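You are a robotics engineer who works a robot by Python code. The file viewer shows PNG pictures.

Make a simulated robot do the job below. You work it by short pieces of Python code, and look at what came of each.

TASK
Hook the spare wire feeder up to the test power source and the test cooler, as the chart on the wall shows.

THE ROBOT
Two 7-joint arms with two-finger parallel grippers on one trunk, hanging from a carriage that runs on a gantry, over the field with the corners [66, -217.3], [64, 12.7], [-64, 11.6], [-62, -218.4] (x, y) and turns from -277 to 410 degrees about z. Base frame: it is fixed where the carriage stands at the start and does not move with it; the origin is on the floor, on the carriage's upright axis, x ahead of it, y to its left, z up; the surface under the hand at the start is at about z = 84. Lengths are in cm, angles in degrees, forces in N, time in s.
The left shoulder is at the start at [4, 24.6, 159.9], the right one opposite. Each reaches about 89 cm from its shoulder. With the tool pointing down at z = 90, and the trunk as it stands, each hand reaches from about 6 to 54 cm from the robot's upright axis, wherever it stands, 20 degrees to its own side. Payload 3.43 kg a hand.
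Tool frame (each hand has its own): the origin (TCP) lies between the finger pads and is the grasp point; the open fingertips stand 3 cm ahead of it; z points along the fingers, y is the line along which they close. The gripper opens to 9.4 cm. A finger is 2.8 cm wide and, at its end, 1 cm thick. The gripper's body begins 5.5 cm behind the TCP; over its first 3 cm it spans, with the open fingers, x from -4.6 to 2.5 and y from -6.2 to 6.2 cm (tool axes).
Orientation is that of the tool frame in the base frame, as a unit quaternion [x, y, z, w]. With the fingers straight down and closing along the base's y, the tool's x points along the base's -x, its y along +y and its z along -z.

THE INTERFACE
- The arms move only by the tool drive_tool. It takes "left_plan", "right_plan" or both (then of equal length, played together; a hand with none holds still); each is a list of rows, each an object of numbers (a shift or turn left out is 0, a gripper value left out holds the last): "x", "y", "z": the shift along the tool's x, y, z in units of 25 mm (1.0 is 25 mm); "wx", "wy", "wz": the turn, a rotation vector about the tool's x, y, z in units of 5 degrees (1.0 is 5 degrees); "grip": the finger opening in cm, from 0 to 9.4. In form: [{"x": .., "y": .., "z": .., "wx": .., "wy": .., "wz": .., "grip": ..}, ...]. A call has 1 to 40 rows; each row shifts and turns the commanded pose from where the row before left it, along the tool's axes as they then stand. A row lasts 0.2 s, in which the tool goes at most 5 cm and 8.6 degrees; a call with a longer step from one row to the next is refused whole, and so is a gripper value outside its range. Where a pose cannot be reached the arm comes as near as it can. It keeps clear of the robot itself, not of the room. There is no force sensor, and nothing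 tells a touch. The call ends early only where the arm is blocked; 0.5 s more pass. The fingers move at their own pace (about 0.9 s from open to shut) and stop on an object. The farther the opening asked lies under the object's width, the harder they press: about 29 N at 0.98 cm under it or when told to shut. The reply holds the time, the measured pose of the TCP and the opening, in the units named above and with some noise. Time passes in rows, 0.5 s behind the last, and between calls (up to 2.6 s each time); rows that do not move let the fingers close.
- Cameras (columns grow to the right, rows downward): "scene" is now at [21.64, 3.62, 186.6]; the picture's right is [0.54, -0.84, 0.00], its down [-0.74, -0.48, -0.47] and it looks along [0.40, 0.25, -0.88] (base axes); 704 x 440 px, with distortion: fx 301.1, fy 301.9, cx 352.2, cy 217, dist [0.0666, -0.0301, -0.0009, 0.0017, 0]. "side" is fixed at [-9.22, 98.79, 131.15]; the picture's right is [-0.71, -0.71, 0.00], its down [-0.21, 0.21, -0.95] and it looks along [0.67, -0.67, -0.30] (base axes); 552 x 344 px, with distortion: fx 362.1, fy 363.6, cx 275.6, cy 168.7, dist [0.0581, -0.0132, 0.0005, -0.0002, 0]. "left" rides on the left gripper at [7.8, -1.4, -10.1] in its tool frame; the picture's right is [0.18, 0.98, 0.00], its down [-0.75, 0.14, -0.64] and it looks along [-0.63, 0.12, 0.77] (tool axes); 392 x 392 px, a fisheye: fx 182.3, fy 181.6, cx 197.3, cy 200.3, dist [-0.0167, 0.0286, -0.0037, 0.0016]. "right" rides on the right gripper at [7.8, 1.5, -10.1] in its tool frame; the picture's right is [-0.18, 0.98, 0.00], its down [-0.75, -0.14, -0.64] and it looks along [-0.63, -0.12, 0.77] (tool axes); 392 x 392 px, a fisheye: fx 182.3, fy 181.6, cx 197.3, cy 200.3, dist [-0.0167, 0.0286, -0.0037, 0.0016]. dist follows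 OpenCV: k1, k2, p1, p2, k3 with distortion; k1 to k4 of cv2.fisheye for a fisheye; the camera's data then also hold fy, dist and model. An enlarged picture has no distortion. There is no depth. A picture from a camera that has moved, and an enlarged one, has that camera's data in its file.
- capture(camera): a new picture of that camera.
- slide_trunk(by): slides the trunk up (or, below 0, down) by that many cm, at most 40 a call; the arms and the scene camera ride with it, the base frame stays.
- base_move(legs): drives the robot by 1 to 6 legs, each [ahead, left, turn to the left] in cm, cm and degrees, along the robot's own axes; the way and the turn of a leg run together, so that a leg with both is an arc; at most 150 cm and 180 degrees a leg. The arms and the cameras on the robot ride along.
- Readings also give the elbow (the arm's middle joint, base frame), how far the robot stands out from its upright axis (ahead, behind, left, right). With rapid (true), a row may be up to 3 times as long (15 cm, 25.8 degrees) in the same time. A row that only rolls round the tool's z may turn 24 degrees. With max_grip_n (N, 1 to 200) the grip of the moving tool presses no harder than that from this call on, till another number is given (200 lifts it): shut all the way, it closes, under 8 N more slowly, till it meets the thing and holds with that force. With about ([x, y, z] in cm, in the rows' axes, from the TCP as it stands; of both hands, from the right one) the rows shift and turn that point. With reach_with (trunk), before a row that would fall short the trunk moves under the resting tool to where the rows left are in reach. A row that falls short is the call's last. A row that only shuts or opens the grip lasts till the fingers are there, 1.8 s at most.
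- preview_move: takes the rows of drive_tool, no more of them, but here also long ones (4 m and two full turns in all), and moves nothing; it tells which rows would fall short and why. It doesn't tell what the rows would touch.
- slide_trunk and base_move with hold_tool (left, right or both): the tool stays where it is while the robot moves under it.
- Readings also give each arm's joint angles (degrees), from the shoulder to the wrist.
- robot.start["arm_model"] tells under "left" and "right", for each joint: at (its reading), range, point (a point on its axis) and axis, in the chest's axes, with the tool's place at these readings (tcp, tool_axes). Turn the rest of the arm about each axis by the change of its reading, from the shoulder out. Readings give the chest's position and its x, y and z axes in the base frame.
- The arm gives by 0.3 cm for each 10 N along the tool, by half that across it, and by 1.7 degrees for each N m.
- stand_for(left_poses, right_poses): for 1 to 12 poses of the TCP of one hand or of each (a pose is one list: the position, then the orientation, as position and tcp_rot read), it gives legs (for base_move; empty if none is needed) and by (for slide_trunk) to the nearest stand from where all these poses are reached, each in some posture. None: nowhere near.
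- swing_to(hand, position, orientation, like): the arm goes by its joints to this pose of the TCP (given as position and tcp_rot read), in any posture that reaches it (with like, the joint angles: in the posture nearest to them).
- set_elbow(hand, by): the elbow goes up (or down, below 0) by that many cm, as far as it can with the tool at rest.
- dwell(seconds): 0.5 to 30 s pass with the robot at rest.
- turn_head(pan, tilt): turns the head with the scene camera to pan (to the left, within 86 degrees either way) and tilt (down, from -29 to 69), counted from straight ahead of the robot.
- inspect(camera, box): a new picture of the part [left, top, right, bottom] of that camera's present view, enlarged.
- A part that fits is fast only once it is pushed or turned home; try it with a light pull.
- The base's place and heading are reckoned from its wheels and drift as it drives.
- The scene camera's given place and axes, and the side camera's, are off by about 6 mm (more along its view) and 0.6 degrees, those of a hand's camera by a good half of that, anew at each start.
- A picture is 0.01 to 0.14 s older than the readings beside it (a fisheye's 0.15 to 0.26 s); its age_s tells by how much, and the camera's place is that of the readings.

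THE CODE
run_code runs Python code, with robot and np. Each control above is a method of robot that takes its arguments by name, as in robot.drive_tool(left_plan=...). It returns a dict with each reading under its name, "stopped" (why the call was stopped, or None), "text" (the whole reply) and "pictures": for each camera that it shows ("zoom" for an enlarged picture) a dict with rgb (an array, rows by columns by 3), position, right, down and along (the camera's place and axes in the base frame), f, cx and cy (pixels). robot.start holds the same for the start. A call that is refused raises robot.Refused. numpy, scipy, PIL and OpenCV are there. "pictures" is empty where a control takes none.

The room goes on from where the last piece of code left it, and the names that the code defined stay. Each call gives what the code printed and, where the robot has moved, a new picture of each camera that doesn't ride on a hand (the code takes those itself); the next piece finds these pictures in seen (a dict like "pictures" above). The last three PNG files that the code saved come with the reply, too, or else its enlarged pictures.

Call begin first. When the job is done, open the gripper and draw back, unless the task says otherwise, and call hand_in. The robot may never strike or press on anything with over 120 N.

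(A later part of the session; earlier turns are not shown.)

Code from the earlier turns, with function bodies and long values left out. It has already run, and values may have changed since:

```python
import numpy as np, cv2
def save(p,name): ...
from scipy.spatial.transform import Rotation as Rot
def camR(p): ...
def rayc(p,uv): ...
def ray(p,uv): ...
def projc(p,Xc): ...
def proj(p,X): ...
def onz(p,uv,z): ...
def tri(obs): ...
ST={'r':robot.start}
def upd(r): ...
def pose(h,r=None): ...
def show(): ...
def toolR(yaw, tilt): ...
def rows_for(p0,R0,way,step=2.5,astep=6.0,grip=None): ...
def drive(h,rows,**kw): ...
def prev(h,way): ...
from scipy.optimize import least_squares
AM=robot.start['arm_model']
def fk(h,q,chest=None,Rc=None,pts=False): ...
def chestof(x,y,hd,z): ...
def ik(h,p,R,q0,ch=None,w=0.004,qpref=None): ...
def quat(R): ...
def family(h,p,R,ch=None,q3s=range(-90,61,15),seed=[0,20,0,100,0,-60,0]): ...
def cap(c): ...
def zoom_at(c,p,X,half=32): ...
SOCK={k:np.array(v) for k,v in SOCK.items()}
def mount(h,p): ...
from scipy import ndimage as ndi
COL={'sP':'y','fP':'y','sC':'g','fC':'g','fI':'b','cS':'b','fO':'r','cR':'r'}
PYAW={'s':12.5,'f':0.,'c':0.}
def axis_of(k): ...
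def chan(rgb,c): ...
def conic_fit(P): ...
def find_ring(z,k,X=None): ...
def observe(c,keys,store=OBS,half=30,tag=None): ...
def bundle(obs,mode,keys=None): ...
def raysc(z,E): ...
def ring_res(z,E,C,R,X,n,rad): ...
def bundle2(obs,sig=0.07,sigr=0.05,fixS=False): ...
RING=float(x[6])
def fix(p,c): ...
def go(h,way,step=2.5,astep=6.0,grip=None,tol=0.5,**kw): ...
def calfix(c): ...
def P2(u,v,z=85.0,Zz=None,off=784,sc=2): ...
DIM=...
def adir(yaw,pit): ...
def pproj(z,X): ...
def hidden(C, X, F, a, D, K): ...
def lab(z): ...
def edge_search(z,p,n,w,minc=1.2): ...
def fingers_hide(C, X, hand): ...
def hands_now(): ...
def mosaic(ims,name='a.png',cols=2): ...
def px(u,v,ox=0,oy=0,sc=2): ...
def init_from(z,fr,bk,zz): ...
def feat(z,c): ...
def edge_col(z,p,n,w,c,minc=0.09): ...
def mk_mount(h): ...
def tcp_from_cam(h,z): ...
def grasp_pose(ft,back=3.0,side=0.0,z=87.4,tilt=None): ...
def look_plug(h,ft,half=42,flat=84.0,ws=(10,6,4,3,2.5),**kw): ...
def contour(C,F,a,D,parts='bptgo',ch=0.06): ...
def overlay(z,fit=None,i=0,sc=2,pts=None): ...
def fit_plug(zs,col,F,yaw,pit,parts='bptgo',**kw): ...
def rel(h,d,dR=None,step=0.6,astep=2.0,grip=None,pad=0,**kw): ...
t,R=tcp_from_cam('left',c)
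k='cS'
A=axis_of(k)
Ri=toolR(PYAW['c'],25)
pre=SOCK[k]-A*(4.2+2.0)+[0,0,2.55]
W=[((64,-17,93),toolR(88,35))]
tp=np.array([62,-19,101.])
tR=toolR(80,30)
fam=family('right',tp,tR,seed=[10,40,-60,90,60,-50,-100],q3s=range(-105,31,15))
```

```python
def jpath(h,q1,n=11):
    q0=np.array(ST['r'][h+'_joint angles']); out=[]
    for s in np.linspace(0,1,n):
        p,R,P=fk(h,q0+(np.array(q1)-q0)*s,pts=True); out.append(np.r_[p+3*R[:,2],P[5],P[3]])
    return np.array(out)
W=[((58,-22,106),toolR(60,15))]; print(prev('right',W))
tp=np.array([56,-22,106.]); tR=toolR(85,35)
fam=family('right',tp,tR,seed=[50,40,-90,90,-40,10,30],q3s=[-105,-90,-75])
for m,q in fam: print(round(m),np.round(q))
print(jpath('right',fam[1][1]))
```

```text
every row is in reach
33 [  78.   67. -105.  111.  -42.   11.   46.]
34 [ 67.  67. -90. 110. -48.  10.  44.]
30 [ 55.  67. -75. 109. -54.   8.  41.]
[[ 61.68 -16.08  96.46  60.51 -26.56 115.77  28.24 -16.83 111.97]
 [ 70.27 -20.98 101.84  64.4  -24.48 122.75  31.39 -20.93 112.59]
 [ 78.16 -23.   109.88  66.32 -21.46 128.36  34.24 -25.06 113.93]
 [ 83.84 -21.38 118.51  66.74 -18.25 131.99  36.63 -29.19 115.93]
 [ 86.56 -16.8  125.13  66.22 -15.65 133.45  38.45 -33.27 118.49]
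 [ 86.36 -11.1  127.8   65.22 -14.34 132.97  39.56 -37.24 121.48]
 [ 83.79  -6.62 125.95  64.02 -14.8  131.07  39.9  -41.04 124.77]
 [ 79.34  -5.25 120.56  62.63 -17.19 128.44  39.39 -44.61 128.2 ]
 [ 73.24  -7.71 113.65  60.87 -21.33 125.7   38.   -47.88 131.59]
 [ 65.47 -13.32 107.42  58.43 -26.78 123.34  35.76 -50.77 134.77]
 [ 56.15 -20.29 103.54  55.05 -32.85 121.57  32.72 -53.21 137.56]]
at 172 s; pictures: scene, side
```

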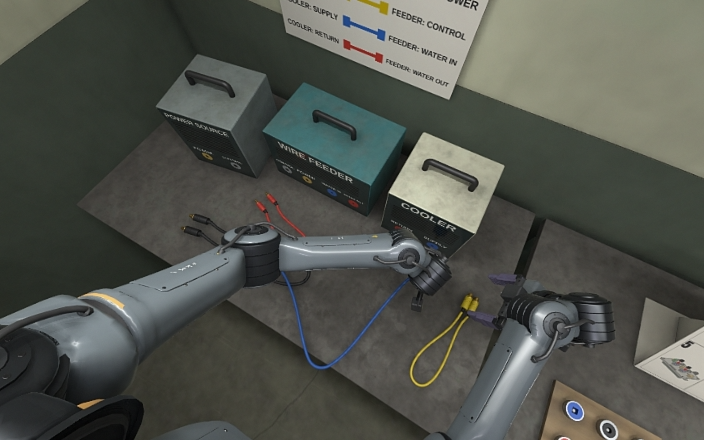

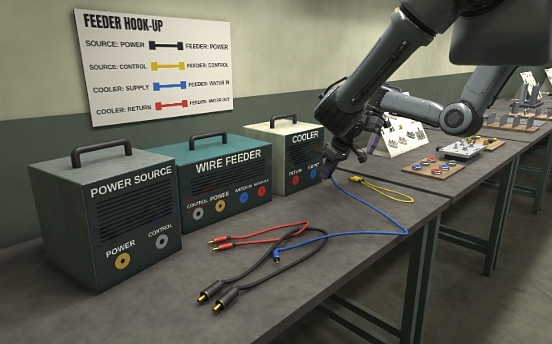

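```python
def gop(h,way,**kw):
    t=prev(h,way)
    if 'every row is in reach' not in t: raise RuntimeError(t)
    return go(h,way,**kw)
gop('right',[((58,-22,102),toolR(50,15)),((58,-22,100),toolR(0,40))]); show()
r=upd(robot.set_elbow(hand='right',by=20)); show()
print(prev('right',[((58,-20,99),toolR(50,35)),((64,-17,93),toolR(88,35))]))
```

```text
Traceback (most recent call last):
  File "code44", line 6, in <module>
    gop('right',[((58,-22,102),toolR(50,15)),((58,-22,100),toolR(0,40))]); show()
    ~~~^^^^^^^^^^^^^^^^^^^^^^^^^^^^^^^^^^^^^^^^^^^^^^^^^^^^^^^^^^^^^^^^^^
  File "code44", line 4, in gop
    if 'every row is in reach' not in t: raise RuntimeError(t)
                                         ^^^^^^^^^^^^^^^^^^^^^
RuntimeError: right hand would fall short: row 4, 5 (row 4: the arm would meet the robot's body; short by 0.5 cm and 14.0 degrees; another posture of the arm reaches the last pose; with reach_with the robot looks for a place from which the rows are in reach)
at 172 s; pictures: scene, side
```

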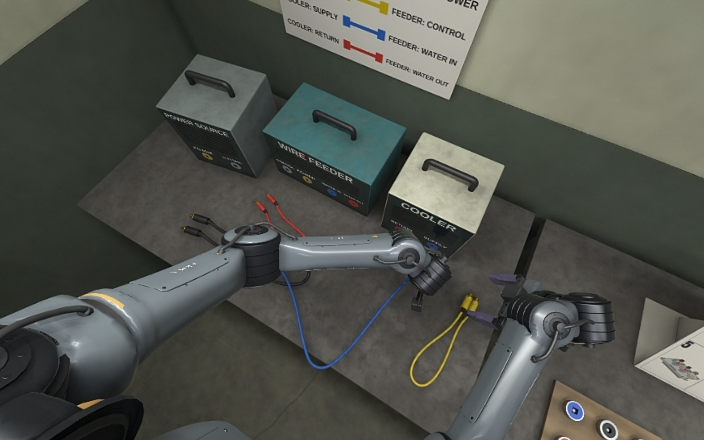

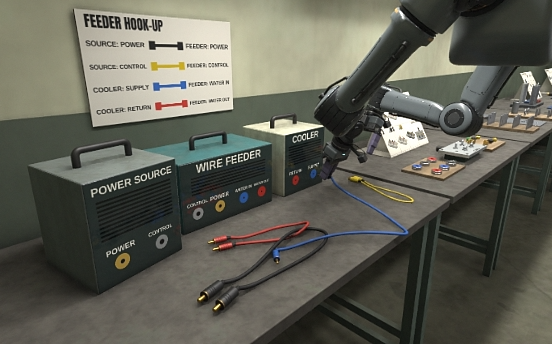

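```python
for W in [[((62,-22,98),toolR(80,5)),((62,-24,96),toolR(10,5)),((62,-24,96),toolR(0,30))],
          [((62,-20,97),toolR(80,0)),((64,-20,96),toolR(0,10)),((66,-20,96),toolR(0,35))],
          [((62,-28,99),toolR(60,10)),((62,-28,97),toolR(-10,25))]]:
    print(prev('right',W))
```

```text
right hand would fall short: row 6 (row 6: the arm would meet the robot's body; short by 0.0 cm and 13.0 degrees; another posture of the arm reaches the last pose; with reach_with the robot looks for a place from which the rows are in reach)
right hand would fall short: row 7 (row 7: the arm would meet the robot's body; short by 1.3 cm and 16.0 degrees; another posture of the arm reaches the last pose; with reach_with the robot looks for a place from which the rows are in reach)
right hand would fall short: row 4 (row 4: the arm would meet the robot's body; short by 0.1 cm and 3.0 degrees; another posture of the arm reaches the last pose; with reach_with the robot looks for a place from which the rows are in reach)
at 172 s; pictures: scene, side
```

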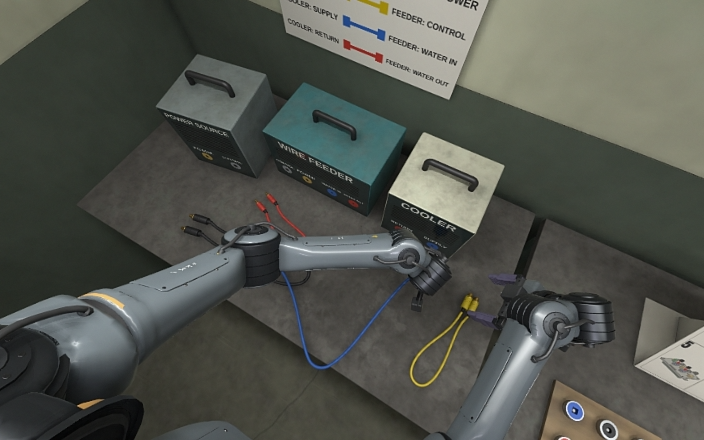

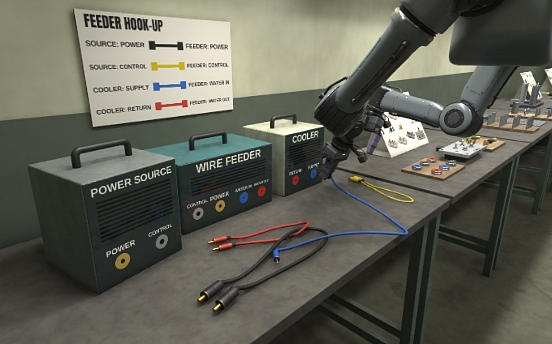

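```python
gop('right',[((58,-22,100),toolR(80,5)),((54,-24,99),toolR(10,5))]); show()
r=upd(robot.set_elbow(hand='right',by=20)); show()
print(prev('right',[((58,-20,99),toolR(50,25)),((64,-17,93),toolR(88,35))]))
```

```text
Traceback (most recent call last):
  File "code46", line 2, in <module>
    gop('right',[((58,-22,100),toolR(80,5)),((54,-24,99),toolR(10,5))]); show()
    ~~~^^^^^^^^^^^^^^^^^^^^^^^^^^^^^^^^^^^^^^^^^^^^^^^^^^^^^^^^^^^^^^^^
  File "code44", line 4, in gop
    if 'every row is in reach' not in t: raise RuntimeError(t)
                                         ^^^^^^^^^^^^^^^^^^^^^
RuntimeError: right hand would fall short: row 4 (row 4: the arm would meet the robot's body; short by 0.7 cm and 10.0 degrees; another posture of the arm reaches the last pose; with reach_with the robot looks for a place from which the rows are in reach)
at 172 s; pictures: scene, side
```

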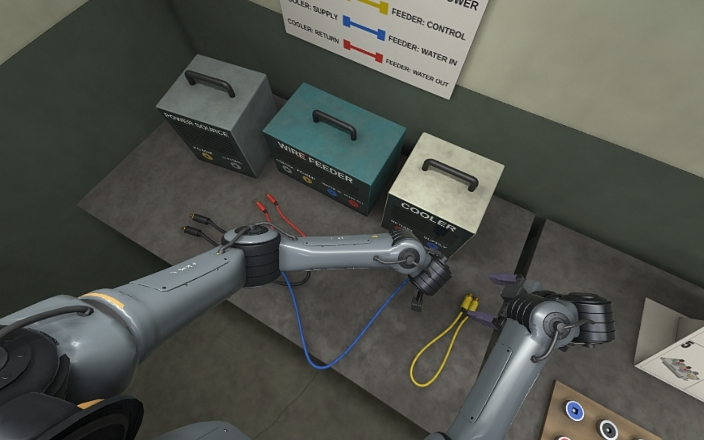

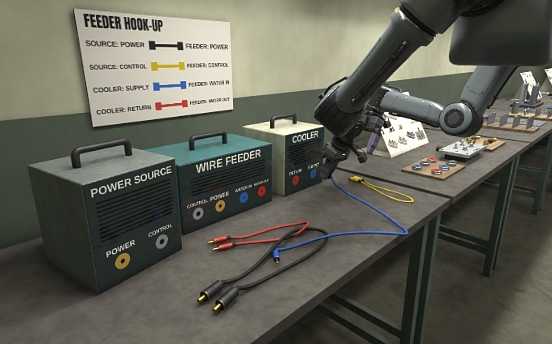

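```python
def hops(h,q1,pmid,n=5):
    q0=np.array(ST['r'][h+'_joint angles']); p0=fk(h,q0)[0]; p1=fk(h,q1)[0]; out=[]; rg=np.array(AM[h]['range'])
    for i in range(1,n):
        s=i/n; ql=q0+(q1-q0)*s; pt=(1-s)**2*p0+2*s*(1-s)*np.array(pmid)+s*s*p1
        f=lambda q: np.r_[fk(h,q)[0]-pt,0.05*(q-ql),4*(fk(h,q)[1][:,2]-[0,0,-1])]
        out.append(least_squares(f,ql,bounds=(rg[:,0]+5,rg[:,1]-5)).x)
    return out+[q1]
q1=fam[2][1]; HP=hops('right',q1,(54,-28,106),5); qq=np.array(ST['r']['right_joint angles'])
for q in HP:
    pm,Rm,P=fk('right',(q+qq)/2,pts=True); p,R,P=fk('right',q,pts=True); print(np.round(q),'mid',pm,'end',p,'z',R[:,2],'wrist',P[5],'elbow',P[3]); qq=q
```

```text
[   5.    7.  -13.  107.   29. -109. -101.] mid [ 60.85 -20.32 100.57] end [ 59.02 -21.04 101.48] z [ 0.06  0.03 -1.  ] wrist [ 57.86 -21.67 120.43] elbow [ 24.11 -26.52 110.55]
[   0.   18.  -19.  117.   16. -105.  -66.] mid [ 58.27 -22.49 102.43] end [ 57.22 -23.2  103.34] z [ 0.2  -0.17 -0.97] wrist [ 53.5  -19.98 121.7 ] elbow [ 21.39 -32.63 111.37]
[ 30.  67. -53. 124. -50. -34. -30.] mid [ 66.46 -19.53 110.38] end [ 56.03 -24.14 104.64] z [ 0.43  0.22 -0.88] wrist [ 47.95 -28.33 121.32] elbow [ 27.43 -53.41 131.5 ]
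[ 49.  65. -66. 118. -64. -17.   6.] mid [ 55.94 -23.58 104.88] end [ 55.63 -23.76 105.58] z [ 0.2   0.28 -0.94] wrist [ 51.91 -29.13 123.42] elbow [ 31.7  -52.63 133.73]
[ 55.  67. -75. 109. -54.   8.  41.] mid [ 55.63 -22.67 105.43] end [ 56. -22. 106.] z [ 0.05  0.57 -0.82] wrist [ 55.05 -32.85 121.57] elbow [ 31.82 -53.04 135.23]
at 172 s; pictures: none, as the robot has not moved
```

```python
def swingq(h,q):
    p,R=fk(h,q); r=upd(robot.swing_to(hand=h,position=[float(v) for v in p],orientation=quat(R),like=[float(v) for v in q])); print(np.round(q),r[h+'_joint angles'],r[h+'_position']); return r
for q in HP: swingq('right',q)
gop('right',[((64,-17,93),toolR(88,35))],step=1.5); upd(robot.dwell(seconds=1)); show()
cl=fix(cap('left'),'left'); cr=fix(cap('right'),'right'); t,R=tcp_from_cam('left',cl); Fg=t+2.75*A-[0,0,2.55]
zl=fix(zoom_at('left',cl,Fg,40),'left'); zr=fix(zoom_at('right',cr,Fg+A*0.8,34),'right')
mosaic([overlay(cl),overlay(cr),overlay(zl,pts=[Fg,SOCK[k]]),overlay(zr,pts=[Fg,SOCK[k]])])
```

```text
[   5.    7.  -13.  107.   29. -109. -101.] [4.3, 5.9, -11.4, 107.6, 25.2, -108.3, -99.2] [59.08, -21.11, 101.52]
[   0.   18.  -19.  117.   16. -105.  -66.] [0.1, 17.9, -18.7, 117.2, 14.9, -104.6, -65.1] [57.17, -23.25, 103.27]
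[ 30.  67. -53. 124. -50. -34. -30.] [28.4, 67.2, -52.0, 123.5, -50.5, -34.2, -30.6] [55.94, -24.14, 104.62]
[ 49.  65. -66. 118. -64. -17.   6.] [48.2, 65.2, -65.2, 118.1, -64.2, -17.4, 5.7] [55.61, -23.82, 105.56]
[ 55.  67. -75. 109. -54.   8.  41.] [52.5, 66.6, -72.4, 109.3, -54.5, 7.5, 40.8] [55.96, -21.9, 105.96]
left [64.33 -1.85 91.68] z [ 0.42  0.01 -0.91] x [-0.91 -0.01 -0.42] w 1.36 q [38.7, 7.2, -69.0, 72.1, -40.4, -65.9, 106.8] elb [40.38, 27.39, 118.19]
right [ 63.88 -17.07  92.99] z [ 0.02  0.57 -0.82] x [-0.04 -0.82 -0.57] w 9.35 q [51.4, 41.7, -78.7, 73.8, -51.3, 9.7, 25.1] elb [39.69, -43.65, 127.45]
base [14.27, 1.62, -0.0] chest [14.25, 1.59, 143.96] t 183.8
at 184 s; pictures: scene, side, a.png
```

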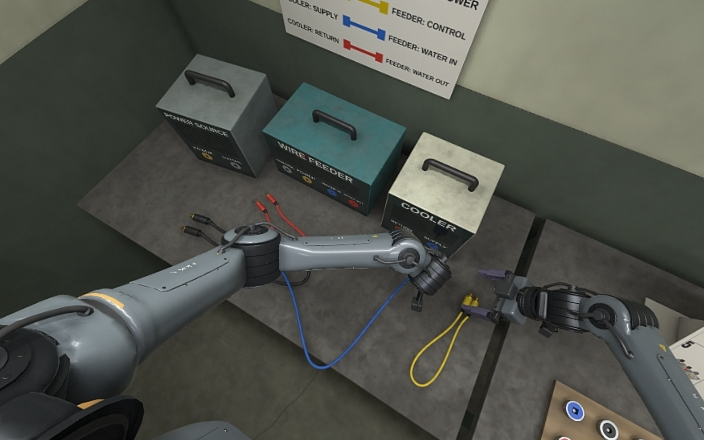

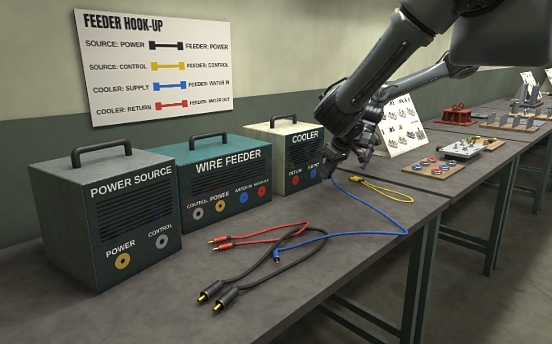

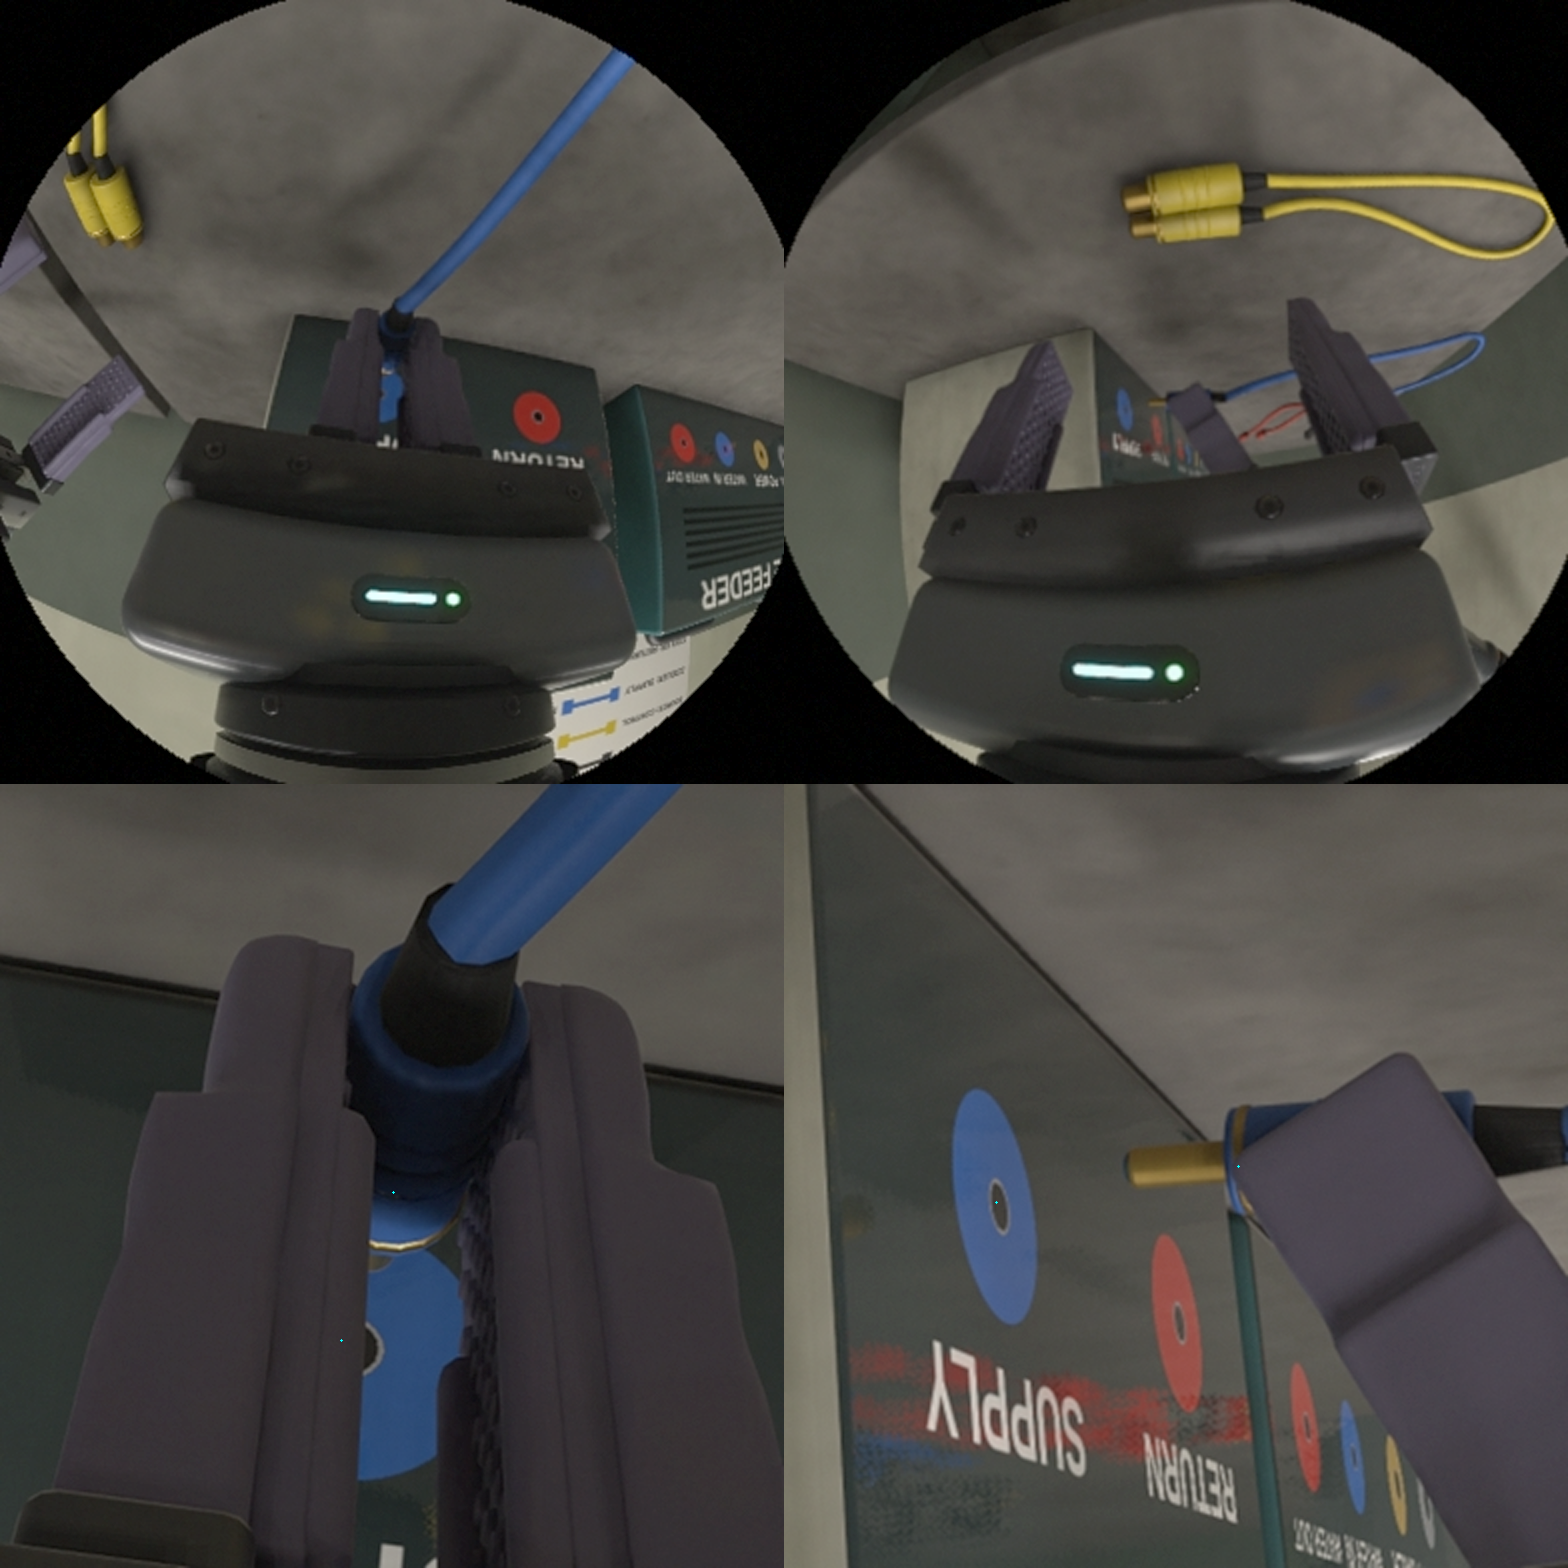

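```python
RC={'y':'yellow','g':'grey','b':'blue','r':'red'}
def ring_pts(k,n=48,rad=None):
    th=np.linspace(0,2*np.pi,n,endpoint=False); a=axis_of(k); t=np.cross([0,0,1],a); N=np.outer(np.cos(th),t)+np.outer(np.sin(th),[0,0,1]); return SOCK[k]+(rad or RING)*N,N
def moved(z,x):
    q=dict(z); q['position']=z['position']+x[:3]; R=Rot.from_rotvec(np.radians(x[3:6])).as_matrix()@camR(z); q['right'],q['down'],q['along']=R.T; return q
def plug_hides(C,X,F,a,D):
    t=np.linspace(0.05,9,120); d=C-X; d/=np.linalg.norm(d,axis=1)[:,None]; Q=X[:,None,:]+d[:,None,:]*t[None,:,None]-F
    s=Q@a; rad=np.linalg.norm(Q-s[...,None]*a,axis=2)
    return (((s<0.2)&(s>-D['L']-2)&(rad<D['r']+0.15))|((s>0)&(s<D['Lp']+0.15)&(rad<D['rp']+0.15))).any(1)
PLUGGED={}
def ringfeat(z,k):
    key='rf_'+COL[k]
    if key not in z: z[key]=ndi.gaussian_filter(chan(z['rgb'],COL[k]),0.9)/60.
    z['ft_'+key]=z[key]; return key
def localize(zs,hands,plugs=(),keys=None,ws=(9,5,3,2),sig=0.12,sigr=0.06,verbose=True):
    x=np.zeros(6); plugs=list(plugs)+[(SOCK[k],axis_of(k),DIM[c]) for k,c in PLUGGED.items()]
    for w in ws:
        M=[]
        for z in zs:
            q=moved(z,x)
            for k in (keys or SOCK):
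                X,N=ring_pts(k)
                if ((X-q['position'])@q['along']).min()<3: continue
                p=pproj(q,X); H,W=z['rgb'].shape[:2]; ins=(p[:,0]>6)&(p[:,0]<W-6)&(p[:,1]>6)&(p[:,1]<H-6)
                if ins.sum()<6 or np.linalg.norm(SOCK[k]-q['position'])>48: continue
                tg=pproj(q,X+0.01*np.cross(axis_of(k),N))-p; tg/=np.linalg.norm(tg,axis=1)[:,None]; n=np.c_[-tg[:,1],tg[:,0]]; n*=np.sign(((pproj(q,X+0.01*N)-p)*n).sum(1))[:,None]
                e,ok=edge_col(z,p,n,w,ringfeat(z,k),0.1); ok&=ins
                for hd in hands: ok&=~fingers_hide(q['position'],X,(hd[0],hd[1],hd[2]-0.6))&~fingers_hide(q['position'],X,(hd[0],hd[1],hd[2]+0.3))
                for pl in plugs: ok&=~plug_hides(q['position'],X,*pl)
                if ok.sum()>=4: M.append((z,k,X[ok],e[ok],n[ok]))
        def f(x): return np.concatenate([((pproj(moved(z,x),X)-e)*n).sum(1) for z,k,X,e,n in M]+[np.zeros(0)])
        def g(x):
            r=f(x); sc=max(w/3,0.6); return np.r_[np.sign(r)*sc*np.sqrt(np.log1p((r/sc)**2))/0.8,x[:3]/sig,x[3:]/sigr]
        x=least_squares(g,x,x_scale=[.1,.1,.1,.1,.1,.1]).x
    r=f(x)
    if verbose: print(' loc',x,[(k,len(X)) for z,k,X,e,n in M],'med %.2f'%(np.median(np.abs(r)) if len(r) else -1))
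    return [moved(z,x) for z in zs]
def sock_frame(k): a=axis_of(k); return np.array([a,np.cross([0,0,1],a),[0,0,1]])
NEI={'cS':['cR'],'cR':['cS','fO'],'fO':['fI','cR'],'fI':['fO','fP'],'fP':['fI','fC'],'fC':['fP','sC'],'sC':['sP','fC'],'sP':['sC']}
INH={}
def measure(k,col,h='left',other='right',name='a.png',ws=(12,8,5,3,2.5),half2=31,show_=True):
    cl=fix(cap(h),h); t,R=tcp_from_cam(h,cl); F0=t+R@INH['F']; a0=R@INH['a']; D=DIM[col]
    zl=[fix(zoom_at(h,cl,F0-a0*0.2,40),h)]+[fix(zoom_at(h,cl,SOCK[j],32),h) for j in NEI[k]]
    hands=[(t,R,ST['r'][h+'_width']+0.1)]
    zl=localize(zl,hands,[(F0,a0,D)]); t,R=tcp_from_cam(h,zl[0]); hands=[(t,R,ST['r'][h+'_width']+0.1)]; F0=t+R@INH['F']; a0=R@INH['a']
    zz=[zl[0]]
    if other:
        cr=fix(cap(other),other); hs=list(hands)
        if other in('left','right'): hs.append((*tcp_from_cam(other,cr),ST['r'][other+'_width']))
        zr=[fix(zoom_at(other,cr,(F0+SOCK[k])/2-a0*0.8,half2),other)]
        zr=localize(zr,hs,[(F0,a0,D)],sig=0.12 if other in('left','right') else 0.2); zr[0]['parts']='bptg'; zz.append(zr[0])
    zz[0]['parts']='btgo'
    yaw0=np.degrees(np.arctan2(a0[1],a0[0])); pit0=np.degrees(np.arcsin(a0[2]))
    ft=fit_plug(zz,col,F0,yaw0,pit0,ws=ws,hands=hands,prior=[.3,.06,.3,0.7,5],verbose=True)
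    S=sock_frame(k); e=S@(ft['tip']-SOCK[k]); eF=S@(ft['F']-SOCK[k])
    print('TIP along,left,up',e,'FACE',eF,'dyaw %.1f pitch %.1f'%(ft['yaw']-PYAW[k[0]],ft['pit']),'| in tool F',R.T@(ft['F']-t),'a',R.T@ft['a'])
    if show_: mosaic([overlay(z,ft,i,pts=np.vstack([ring_pts(k)[0],SOCK[k]]))[:784,:784] for i,z in enumerate(zz)],name)
    return dict(ft=ft,e=e,eF=eF,t=t,R=R,zz=zz,Ft=R.T@(ft['F']-t),at=R.T@ft['a'])
def inh(along=2.9,up=-2.55,pit=0,tilt=25):
    R=toolR(0,tilt); return dict(F=R.T@np.array([along,0,up]),a=R.T@adir(0,pit))
INH.update(inh(2.9,-2.6,-3))
DIM['blue'].update(rb=0.55,L=3.4)
m=measure('cS','blue')
```

```text
loc [-0.06 -0.12 -0.05 -0.01  0.01 -0.  ] [('cR', 48)] med 0.05
 loc [-0.03  0.03 -0.06 -0.01  0.01 -0.1 ] [('cR', 48), ('cS', 48)] med 0.11
blue F [67.07 -1.88 88.92] yaw 0.4 pit -4.6 tip [68.47 -1.87 88.8 ] {} n [25, 32] inl 40 med 0.49
TIP along,left,up [-2.16 -0.12 -0.17] FACE [-3.55 -0.11 -0.06] dyaw -0.5 pitch -4.6 | in tool F [-1.47 -0.1   3.54] a [-0.87 -0.01  0.49]
at 184 s; pictures: a.png
```

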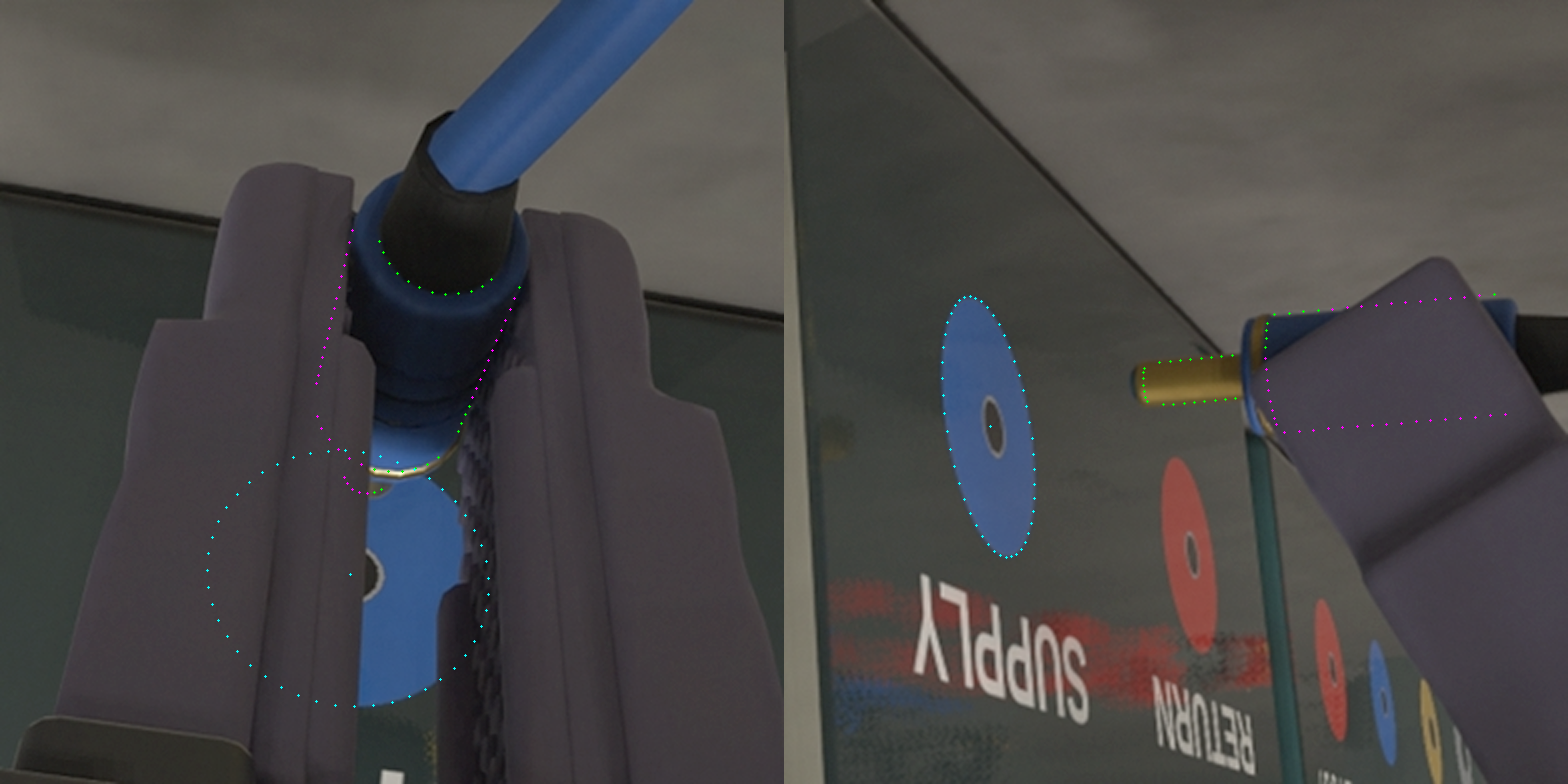

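```python
def align(k,m,gap,h='left',rot=True,step=0.5):
    ft=m['ft']; A=axis_of(k); v=np.cross(ft['a'],A); dR=Rot.from_rotvec(v/max(np.linalg.norm(v),1e-9)*np.arcsin(min(1,np.linalg.norm(v)))).as_matrix() if rot else np.eye(3)
    tnew=(SOCK[k]-A*gap)+dR@(m['t']-ft['tip']); d=tnew-m['t']
    got=rel(h,d,dR,step=step); upd(robot.dwell(seconds=1.0)); print('moved',d,'read',got)
    INH['F']=m['Ft'].copy(); INH['a']=m['at'].copy()
import inspect as _i
def measure(k,col,h='left',other='right',name='a.png',ws=(12,8,5,3,2.5),half2=31,show_=True,p2='bpfr',p1='bgo',prior=[.3,.06,.3,0.7,5]):
    cl=fix(cap(h),h); t,R=tcp_from_cam(h,cl); F0=t+R@INH['F']; a0=R@INH['a']; D=DIM[col]
    zl=[fix(zoom_at(h,cl,F0-a0*0.2,40),h)]+[fix(zoom_at(h,cl,SOCK[j],32),h) for j in NEI[k] if (SOCK[j]-cl['position'])@cl['along']/np.linalg.norm(SOCK[j]-cl['position'])>0.62]
    hands=[(t,R,ST['r'][h+'_width']+0.1)]
    zl=localize(zl,hands,[(F0,a0,D)]); t,R=tcp_from_cam(h,zl[0]); hands=[(t,R,ST['r'][h+'_width']+0.1)]; F0=t+R@INH['F']; a0=R@INH['a']
    zz=[zl[0]]
    if other:
        cr=fix(cap(other),other); hs=list(hands)
        if other in('left','right'): hs.append((*tcp_from_cam(other,cr),ST['r'][other+'_width']))
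        zr=[fix(zoom_at(other,cr,(F0+SOCK[k])/2-a0*1.0,half2),other)]
        zr=localize(zr,hs,[(F0,a0,D)],sig=0.12 if other in('left','right') else 0.2); zr[0]['parts']=p2; zz.append(zr[0])
    zz[0]['parts']=p1
    yaw0=np.degrees(np.arctan2(a0[1],a0[0])); pit0=np.degrees(np.arcsin(a0[2]))
    ft=fit_plug(zz,col,F0,yaw0,pit0,ws=ws,hands=hands,prior=prior,verbose=True)
    S=sock_frame(k); e=S@(ft['tip']-SOCK[k]); eF=S@(ft['F']-SOCK[k])
    print('TIP along,left,up',e,'FACE',eF,'dyaw %.1f pitch %.1f'%(ft['yaw']-PYAW[k[0]],ft['pit']),'| in tool F',R.T@(ft['F']-t),'a',R.T@ft['a'])
    if show_:
        ims=[overlay(z,ft,i,pts=np.vstack([ring_pts(k)[0],SOCK[k],ft['tip']])) for i,z in enumerate(zz)]
        mosaic([i[:784,(i.shape[1]-784)//2:(i.shape[1]+784)//2] for i in ims],name)
    return dict(ft=ft,e=e,eF=eF,t=t,R=R,zz=zz,Ft=R.T@(ft['F']-t),at=R.T@ft['a'])
m=measure('cS','blue',show_=False)
align('cS',m,0.6); m=measure('cS','blue',ws=(6,4,3,2.5))
```

```text
loc [-0.06 -0.12 -0.05 -0.01  0.01 -0.  ] [('cR', 48)] med 0.06
 loc [-0.02  0.06 -0.08 -0.02  0.01 -0.1 ] [('cR', 48), ('cS', 48)] med 0.11
blue F [67.07 -1.88 88.91] yaw 0.4 pit -4.6 tip [68.46 -1.87 88.8 ] {} n [23, 34] inl 44 med 0.41
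TIP along,left,up [-2.16 -0.12 -0.18] FACE [-3.56 -0.1  -0.07] dyaw -0.5 pitch -4.6 | in tool F [-1.47 -0.1   3.54] a [-0.87 -0.01  0.49]
moved [ 1.35  0.1  -0.17] read [ 1.35  0.12 -0.35]
 loc [ 0.06 -0.04  0.03  0.   -0.01 -0.01] [('cR', 48)] med 0.03
 loc [-0.02  0.04 -0.07  0.    0.01 -0.09] [('cR', 33), ('cS', 44)] med 0.11
blue F [68.63 -1.87 88.99] yaw 1.0 pit -0.0 tip [70.03 -1.84 88.99] {} n [25, 33] inl 47 med 0.47
TIP along,left,up [-0.59 -0.11  0.01] FACE [-1.99 -0.11  0.01] dyaw 0.1 pitch -0.0 | in tool F [-1.44 -0.09  3.52] a [-0.87 -0.01  0.5 ]
at 186 s; pictures: scene, side, a.png
```

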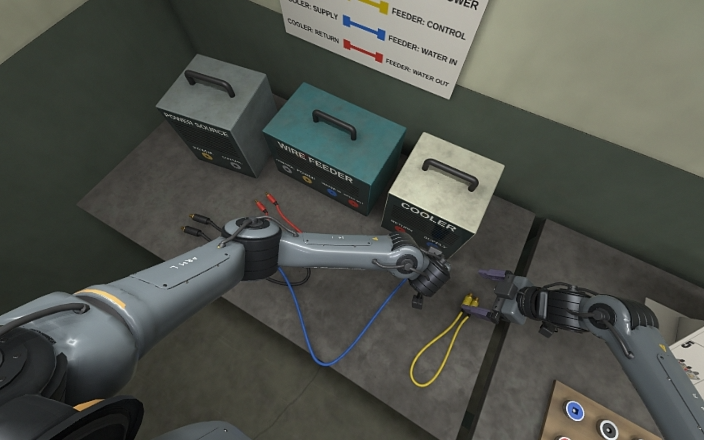

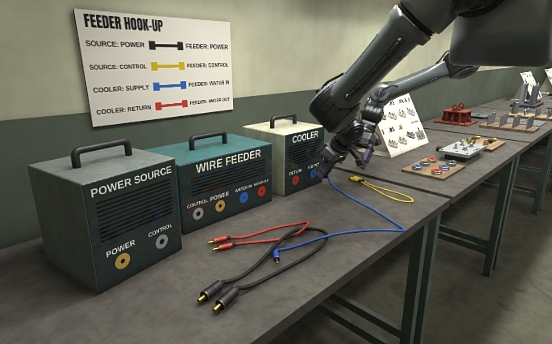

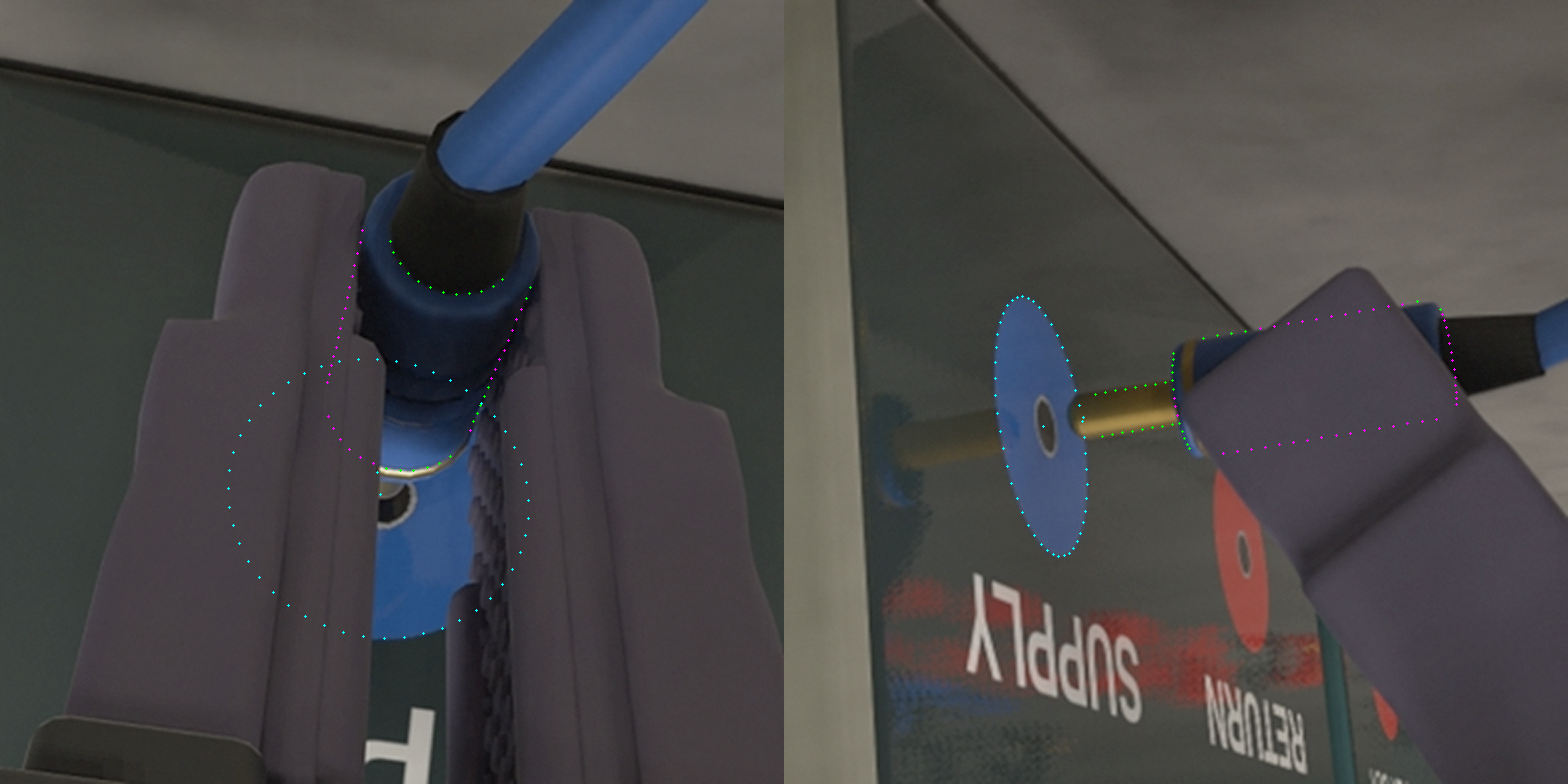

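```python
align('cS',m,0.25,rot=False); m=measure('cS','blue',ws=(6,4,3,2.5))
```

```text
moved [ 0.34  0.12 -0.01] read [0.5  0.14 0.06]
 loc [ 0.01 -0.05 -0.04 -0.   -0.   -0.  ] [('cR', 48)] med 0.03
 loc [-0.02  0.03 -0.07  0.    0.02 -0.09] [('cR', 24), ('cS', 44)] med 0.12
blue F [68.99 -1.64 88.97] yaw 1.1 pit -0.1 tip [70.39 -1.62 88.97] {} n [24, 30] inl 41 med 0.53
TIP along,left,up [-0.23  0.11 -0.01] FACE [-1.63  0.11 -0.01] dyaw 0.2 pitch -0.1 | in tool F [-1.42 -0.08  3.49] a [-0.87 -0.    0.5 ]
at 187 s; pictures: scene, side, a.png
```

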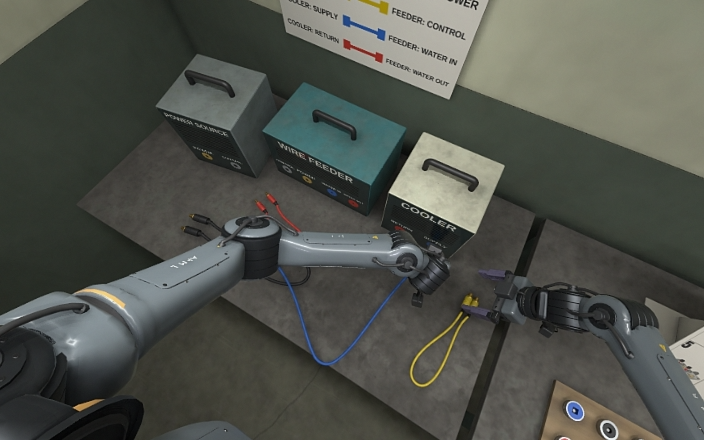

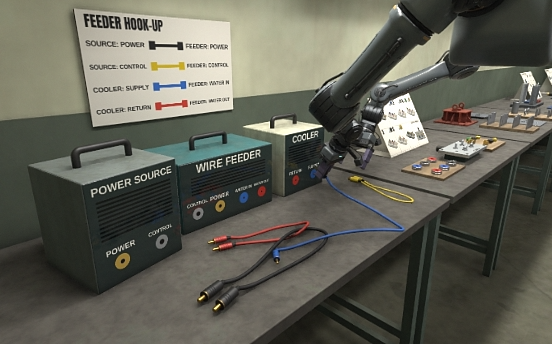

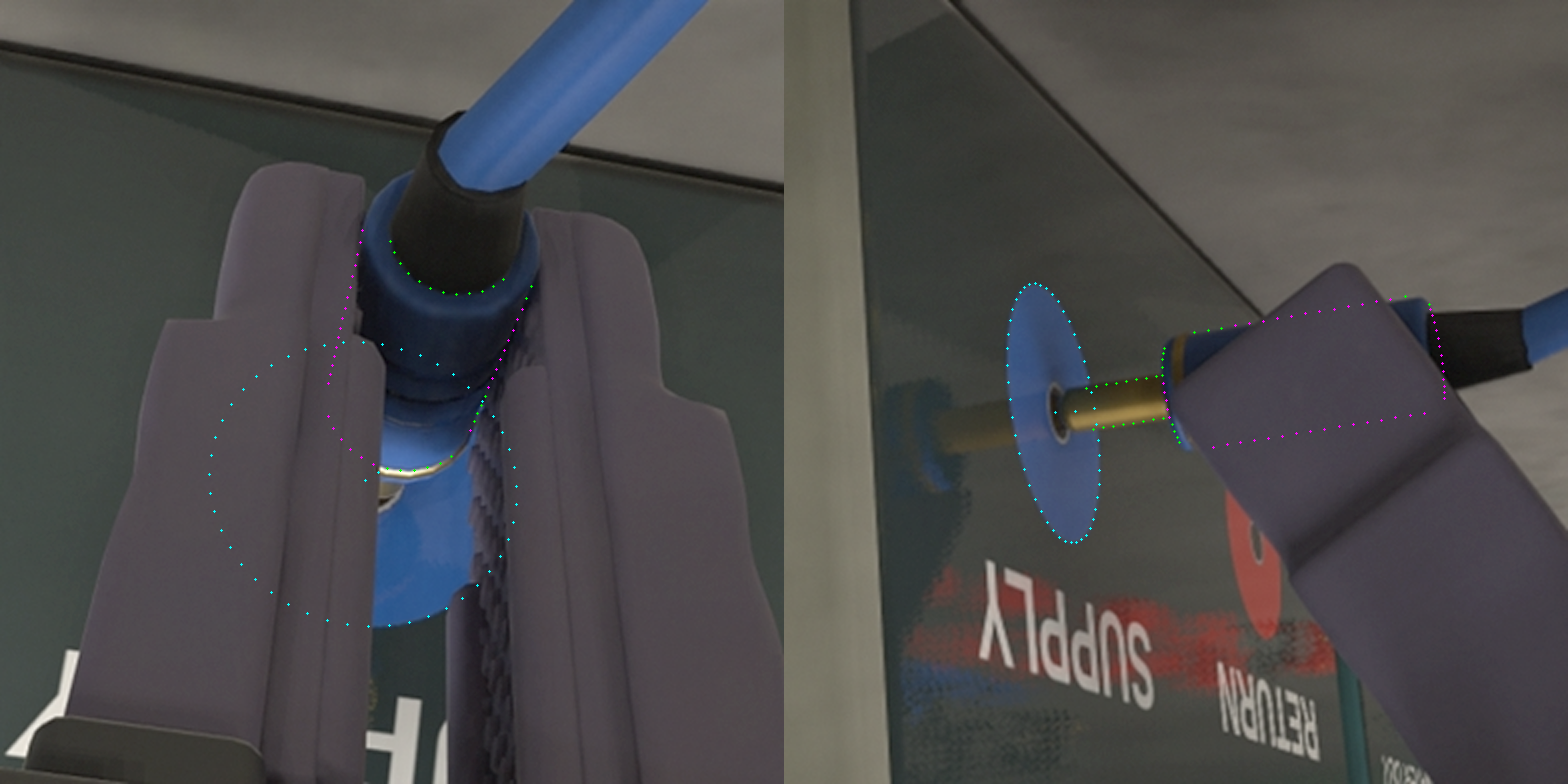

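```python
def centre(k,col,m,tol=0.045,n=4,gain=0.7,**kw):
    S=sock_frame(k)
    for i in range(n):
        e=m['e']
        if np.hypot(e[1],e[2])<tol: break
        INH['F']=m['Ft'].copy(); INH['a']=m['at'].copy()
        d=-gain*(S[1]*e[1]+S[2]*e[2]); rel('left',d); upd(robot.dwell(seconds=0.8)); m=measure(k,col,ws=(6,4,3,2.5),**kw)
    return m
m=centre('cS','blue',m)
if np.hypot(*m['e'][1:])<0.07:
    print(rel('left',axis_of('cS')*0.6,step=0.15)); upd(robot.dwell(seconds=0.8)); m=measure('cS','blue',ws=(6,4,3,2.5))
```

```text
loc [ 0.06 -0.06 -0.08 -0.01  0.   -0.01] [('cR', 48)] med 0.03
 loc [-0.02  0.03 -0.07  0.    0.02 -0.09] [('cR', 24), ('cS', 44)] med 0.12
blue F [68.97 -1.83 89.04] yaw 1.1 pit -0.1 tip [70.37 -1.8  89.04] {} n [24, 31] inl 44 med 0.46
TIP along,left,up [-0.26 -0.07  0.06] FACE [-1.66 -0.08  0.07] dyaw 0.2 pitch -0.1 | in tool F [-1.41 -0.09  3.48] a [-0.87 -0.    0.5 ]
 loc [ 0.05 -0.19 -0.03 -0.01 -0.   -0.01] [('cR', 48)] med 0.04
 loc [-0.02  0.03 -0.07  0.    0.02 -0.08] [('cR', 24), ('cS', 44)] med 0.12
blue F [69.06 -1.78 88.93] yaw 0.7 pit 0.3 tip [70.46 -1.76 88.94] {} n [26, 31] inl 38 med 0.64
TIP along,left,up [-0.17 -0.04 -0.04] FACE [-1.57 -0.04 -0.05] dyaw -0.2 pitch 0.3 | in tool F [-1.44 -0.1   3.48] a [-0.87 -0.01  0.49]
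 loc [ 0.08 -0.04 -0.04 -0.   -0.   -0.01] [('cR', 48)] med 0.03
 loc [-0.02  0.04 -0.07  0.    0.02 -0.09] [('cR', 26), ('cS', 44)] med 0.13
blue F [69.01 -1.69 88.92] yaw 0.7 pit 0.3 tip [70.41 -1.68 88.93] {} n [25, 31] inl 38 med 0.44
TIP along,left,up [-0.21  0.05 -0.05] FACE [-1.61  0.05 -0.06] dyaw -0.2 pitch 0.3 | in tool F [-1.44 -0.1   3.49] a [-0.87 -0.01  0.49]
 loc [-0.05 -0.07 -0.11 -0.01  0.01 -0.  ] [('cR', 48)] med 0.05
 loc [-0.02  0.03 -0.07  0.    0.02 -0.09] [('cR', 24), ('cS', 44)] med 0.12
blue F [69.02 -1.7  88.98] yaw 0.8 pit 0.1 tip [70.42 -1.68 88.98] {} n [24, 31] inl 37 med 0.58
TIP along,left,up [-0.21  0.04  0.  ] FACE [-1.61  0.05  0.  ] dyaw -0.1 pitch 0.1 | in tool F [-1.42 -0.1   3.45] a [-0.87 -0.01  0.49]
[ 0.53 -0.05  0.03]
 loc [ 0.09 -0.07  0.05 -0.   -0.01 -0.01] [('cR', 48)] med 0.05
 loc [-0.02 -0.02 -0.06  0.01  0.01 -0.05] [('cR', 7), ('cS', 44)] med 0.10
blue F [69.48 -1.78 89.03] yaw 0.7 pit -0.2 tip [70.88 -1.76 89.02] {} n [26, 29] inl 38 med 0.57
TIP along,left,up [ 0.26 -0.04  0.04] FACE [-1.14 -0.03  0.05] dyaw -0.2 pitch -0.2 | in tool F [-1.43 -0.1   3.5 ] a [-0.87 -0.01  0.49]
at 195 s; pictures: scene, side, a.png
```

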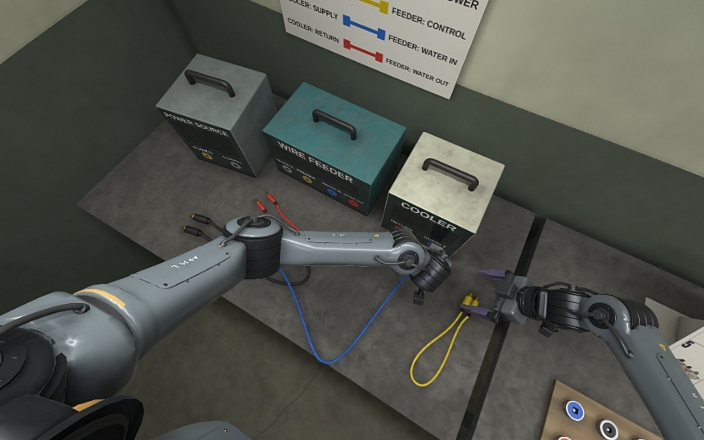

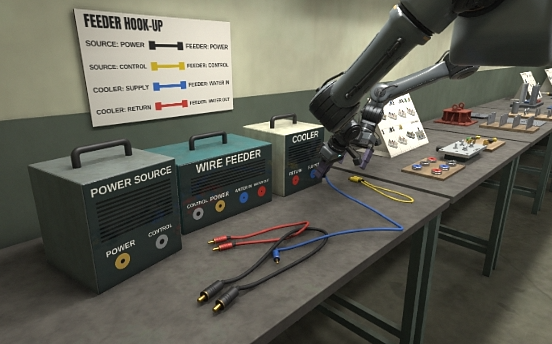

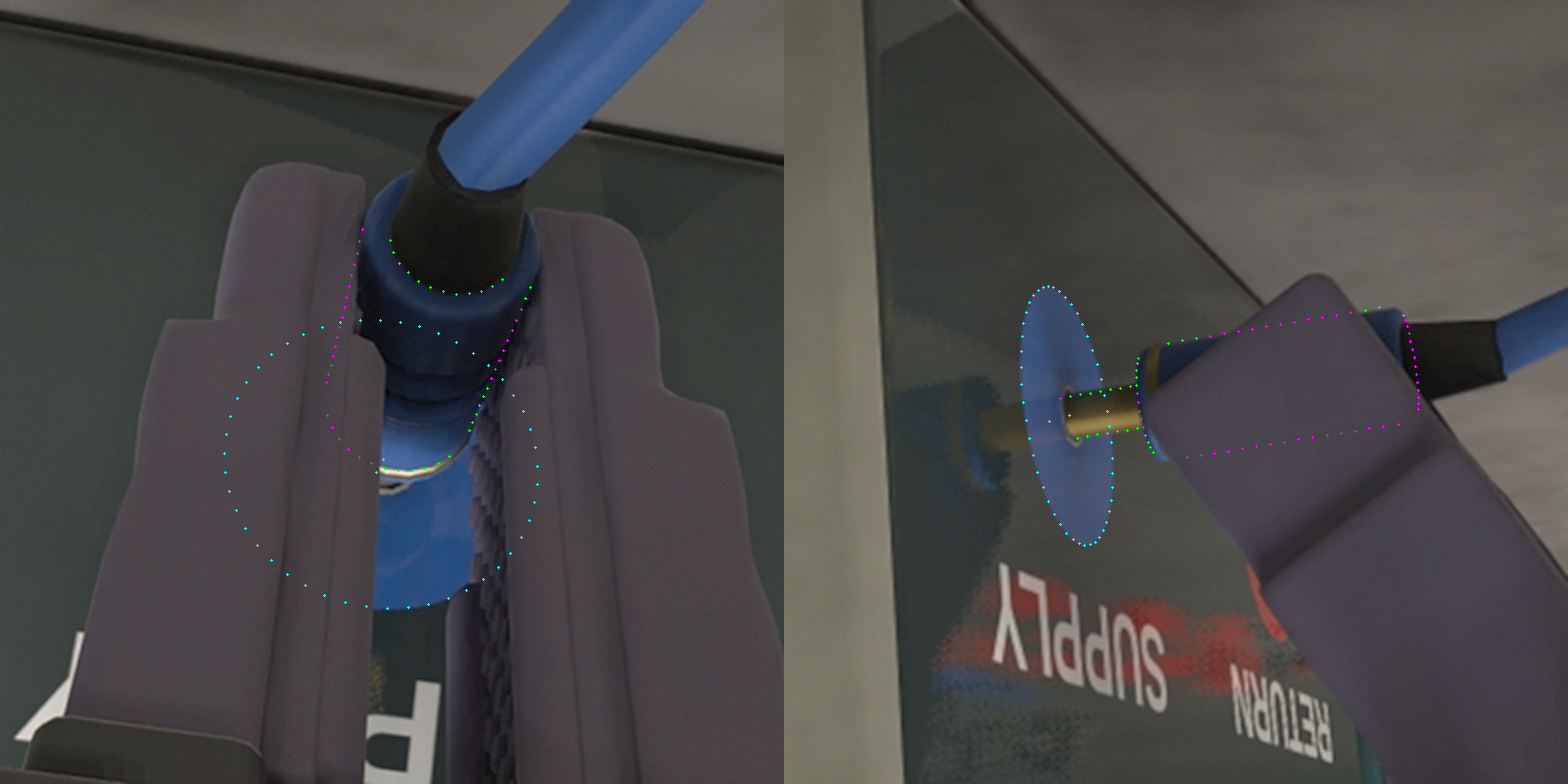

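```python
def push(k,col,m,d,**kw):
    INH['F']=m['Ft'].copy(); INH['a']=m['at'].copy()
    print('push',round(d,2),rel('left',axis_of(k)*d,step=0.15)); upd(robot.dwell(seconds=0.8)); return measure(k,col,ws=(6,4,3,2.5),**kw)
m=push('cS','blue',m,0.6,name='b.png')
m=push('cS','blue',m,min(0.6,-m['eF'][0]+0.05))
```

```text
push 0.6 [0.43 0.02 0.08]
 loc [-0.01 -0.07 -0.01 -0.   -0.   -0.  ] [('cR', 48)] med 0.04
 loc [-0.   -0.02 -0.06 -0.01  0.   -0.01] [('cS', 39)] med 0.09
blue F [69.96 -1.76 88.99] yaw 0.9 pit -0.0 tip [71.36 -1.74 88.99] {} n [24, 18] inl 29 med 0.46
TIP along,left,up [ 0.73 -0.03  0.02] FACE [-0.67 -0.03  0.02] dyaw -0.0 pitch -0.0 | in tool F [-1.42 -0.09  3.5 ] a [-0.87 -0.01  0.5 ]
push 0.6 [ 0.23  0.   -0.1 ]
 loc [ 0.02  0.04 -0.08 -0.    0.    0.  ] [('cR', 48)] med 0.03
 loc [-0.11  0.01 -0.   -0.    0.    0.01] [('cS', 39)] med 0.07
blue F [70.14 -1.76 88.99] yaw 0.8 pit -0.4 tip [71.54 -1.74 88.98] {} n [25, 14] inl 25 med 0.53
TIP along,left,up [ 0.92 -0.03 -0.  ] FACE [-0.48 -0.03  0.01] dyaw -0.1 pitch -0.4 | in tool F [-1.43 -0.08  3.53] a [-0.87 -0.01  0.5 ]
at 199 s; pictures: scene, side, b.png, a.png
```

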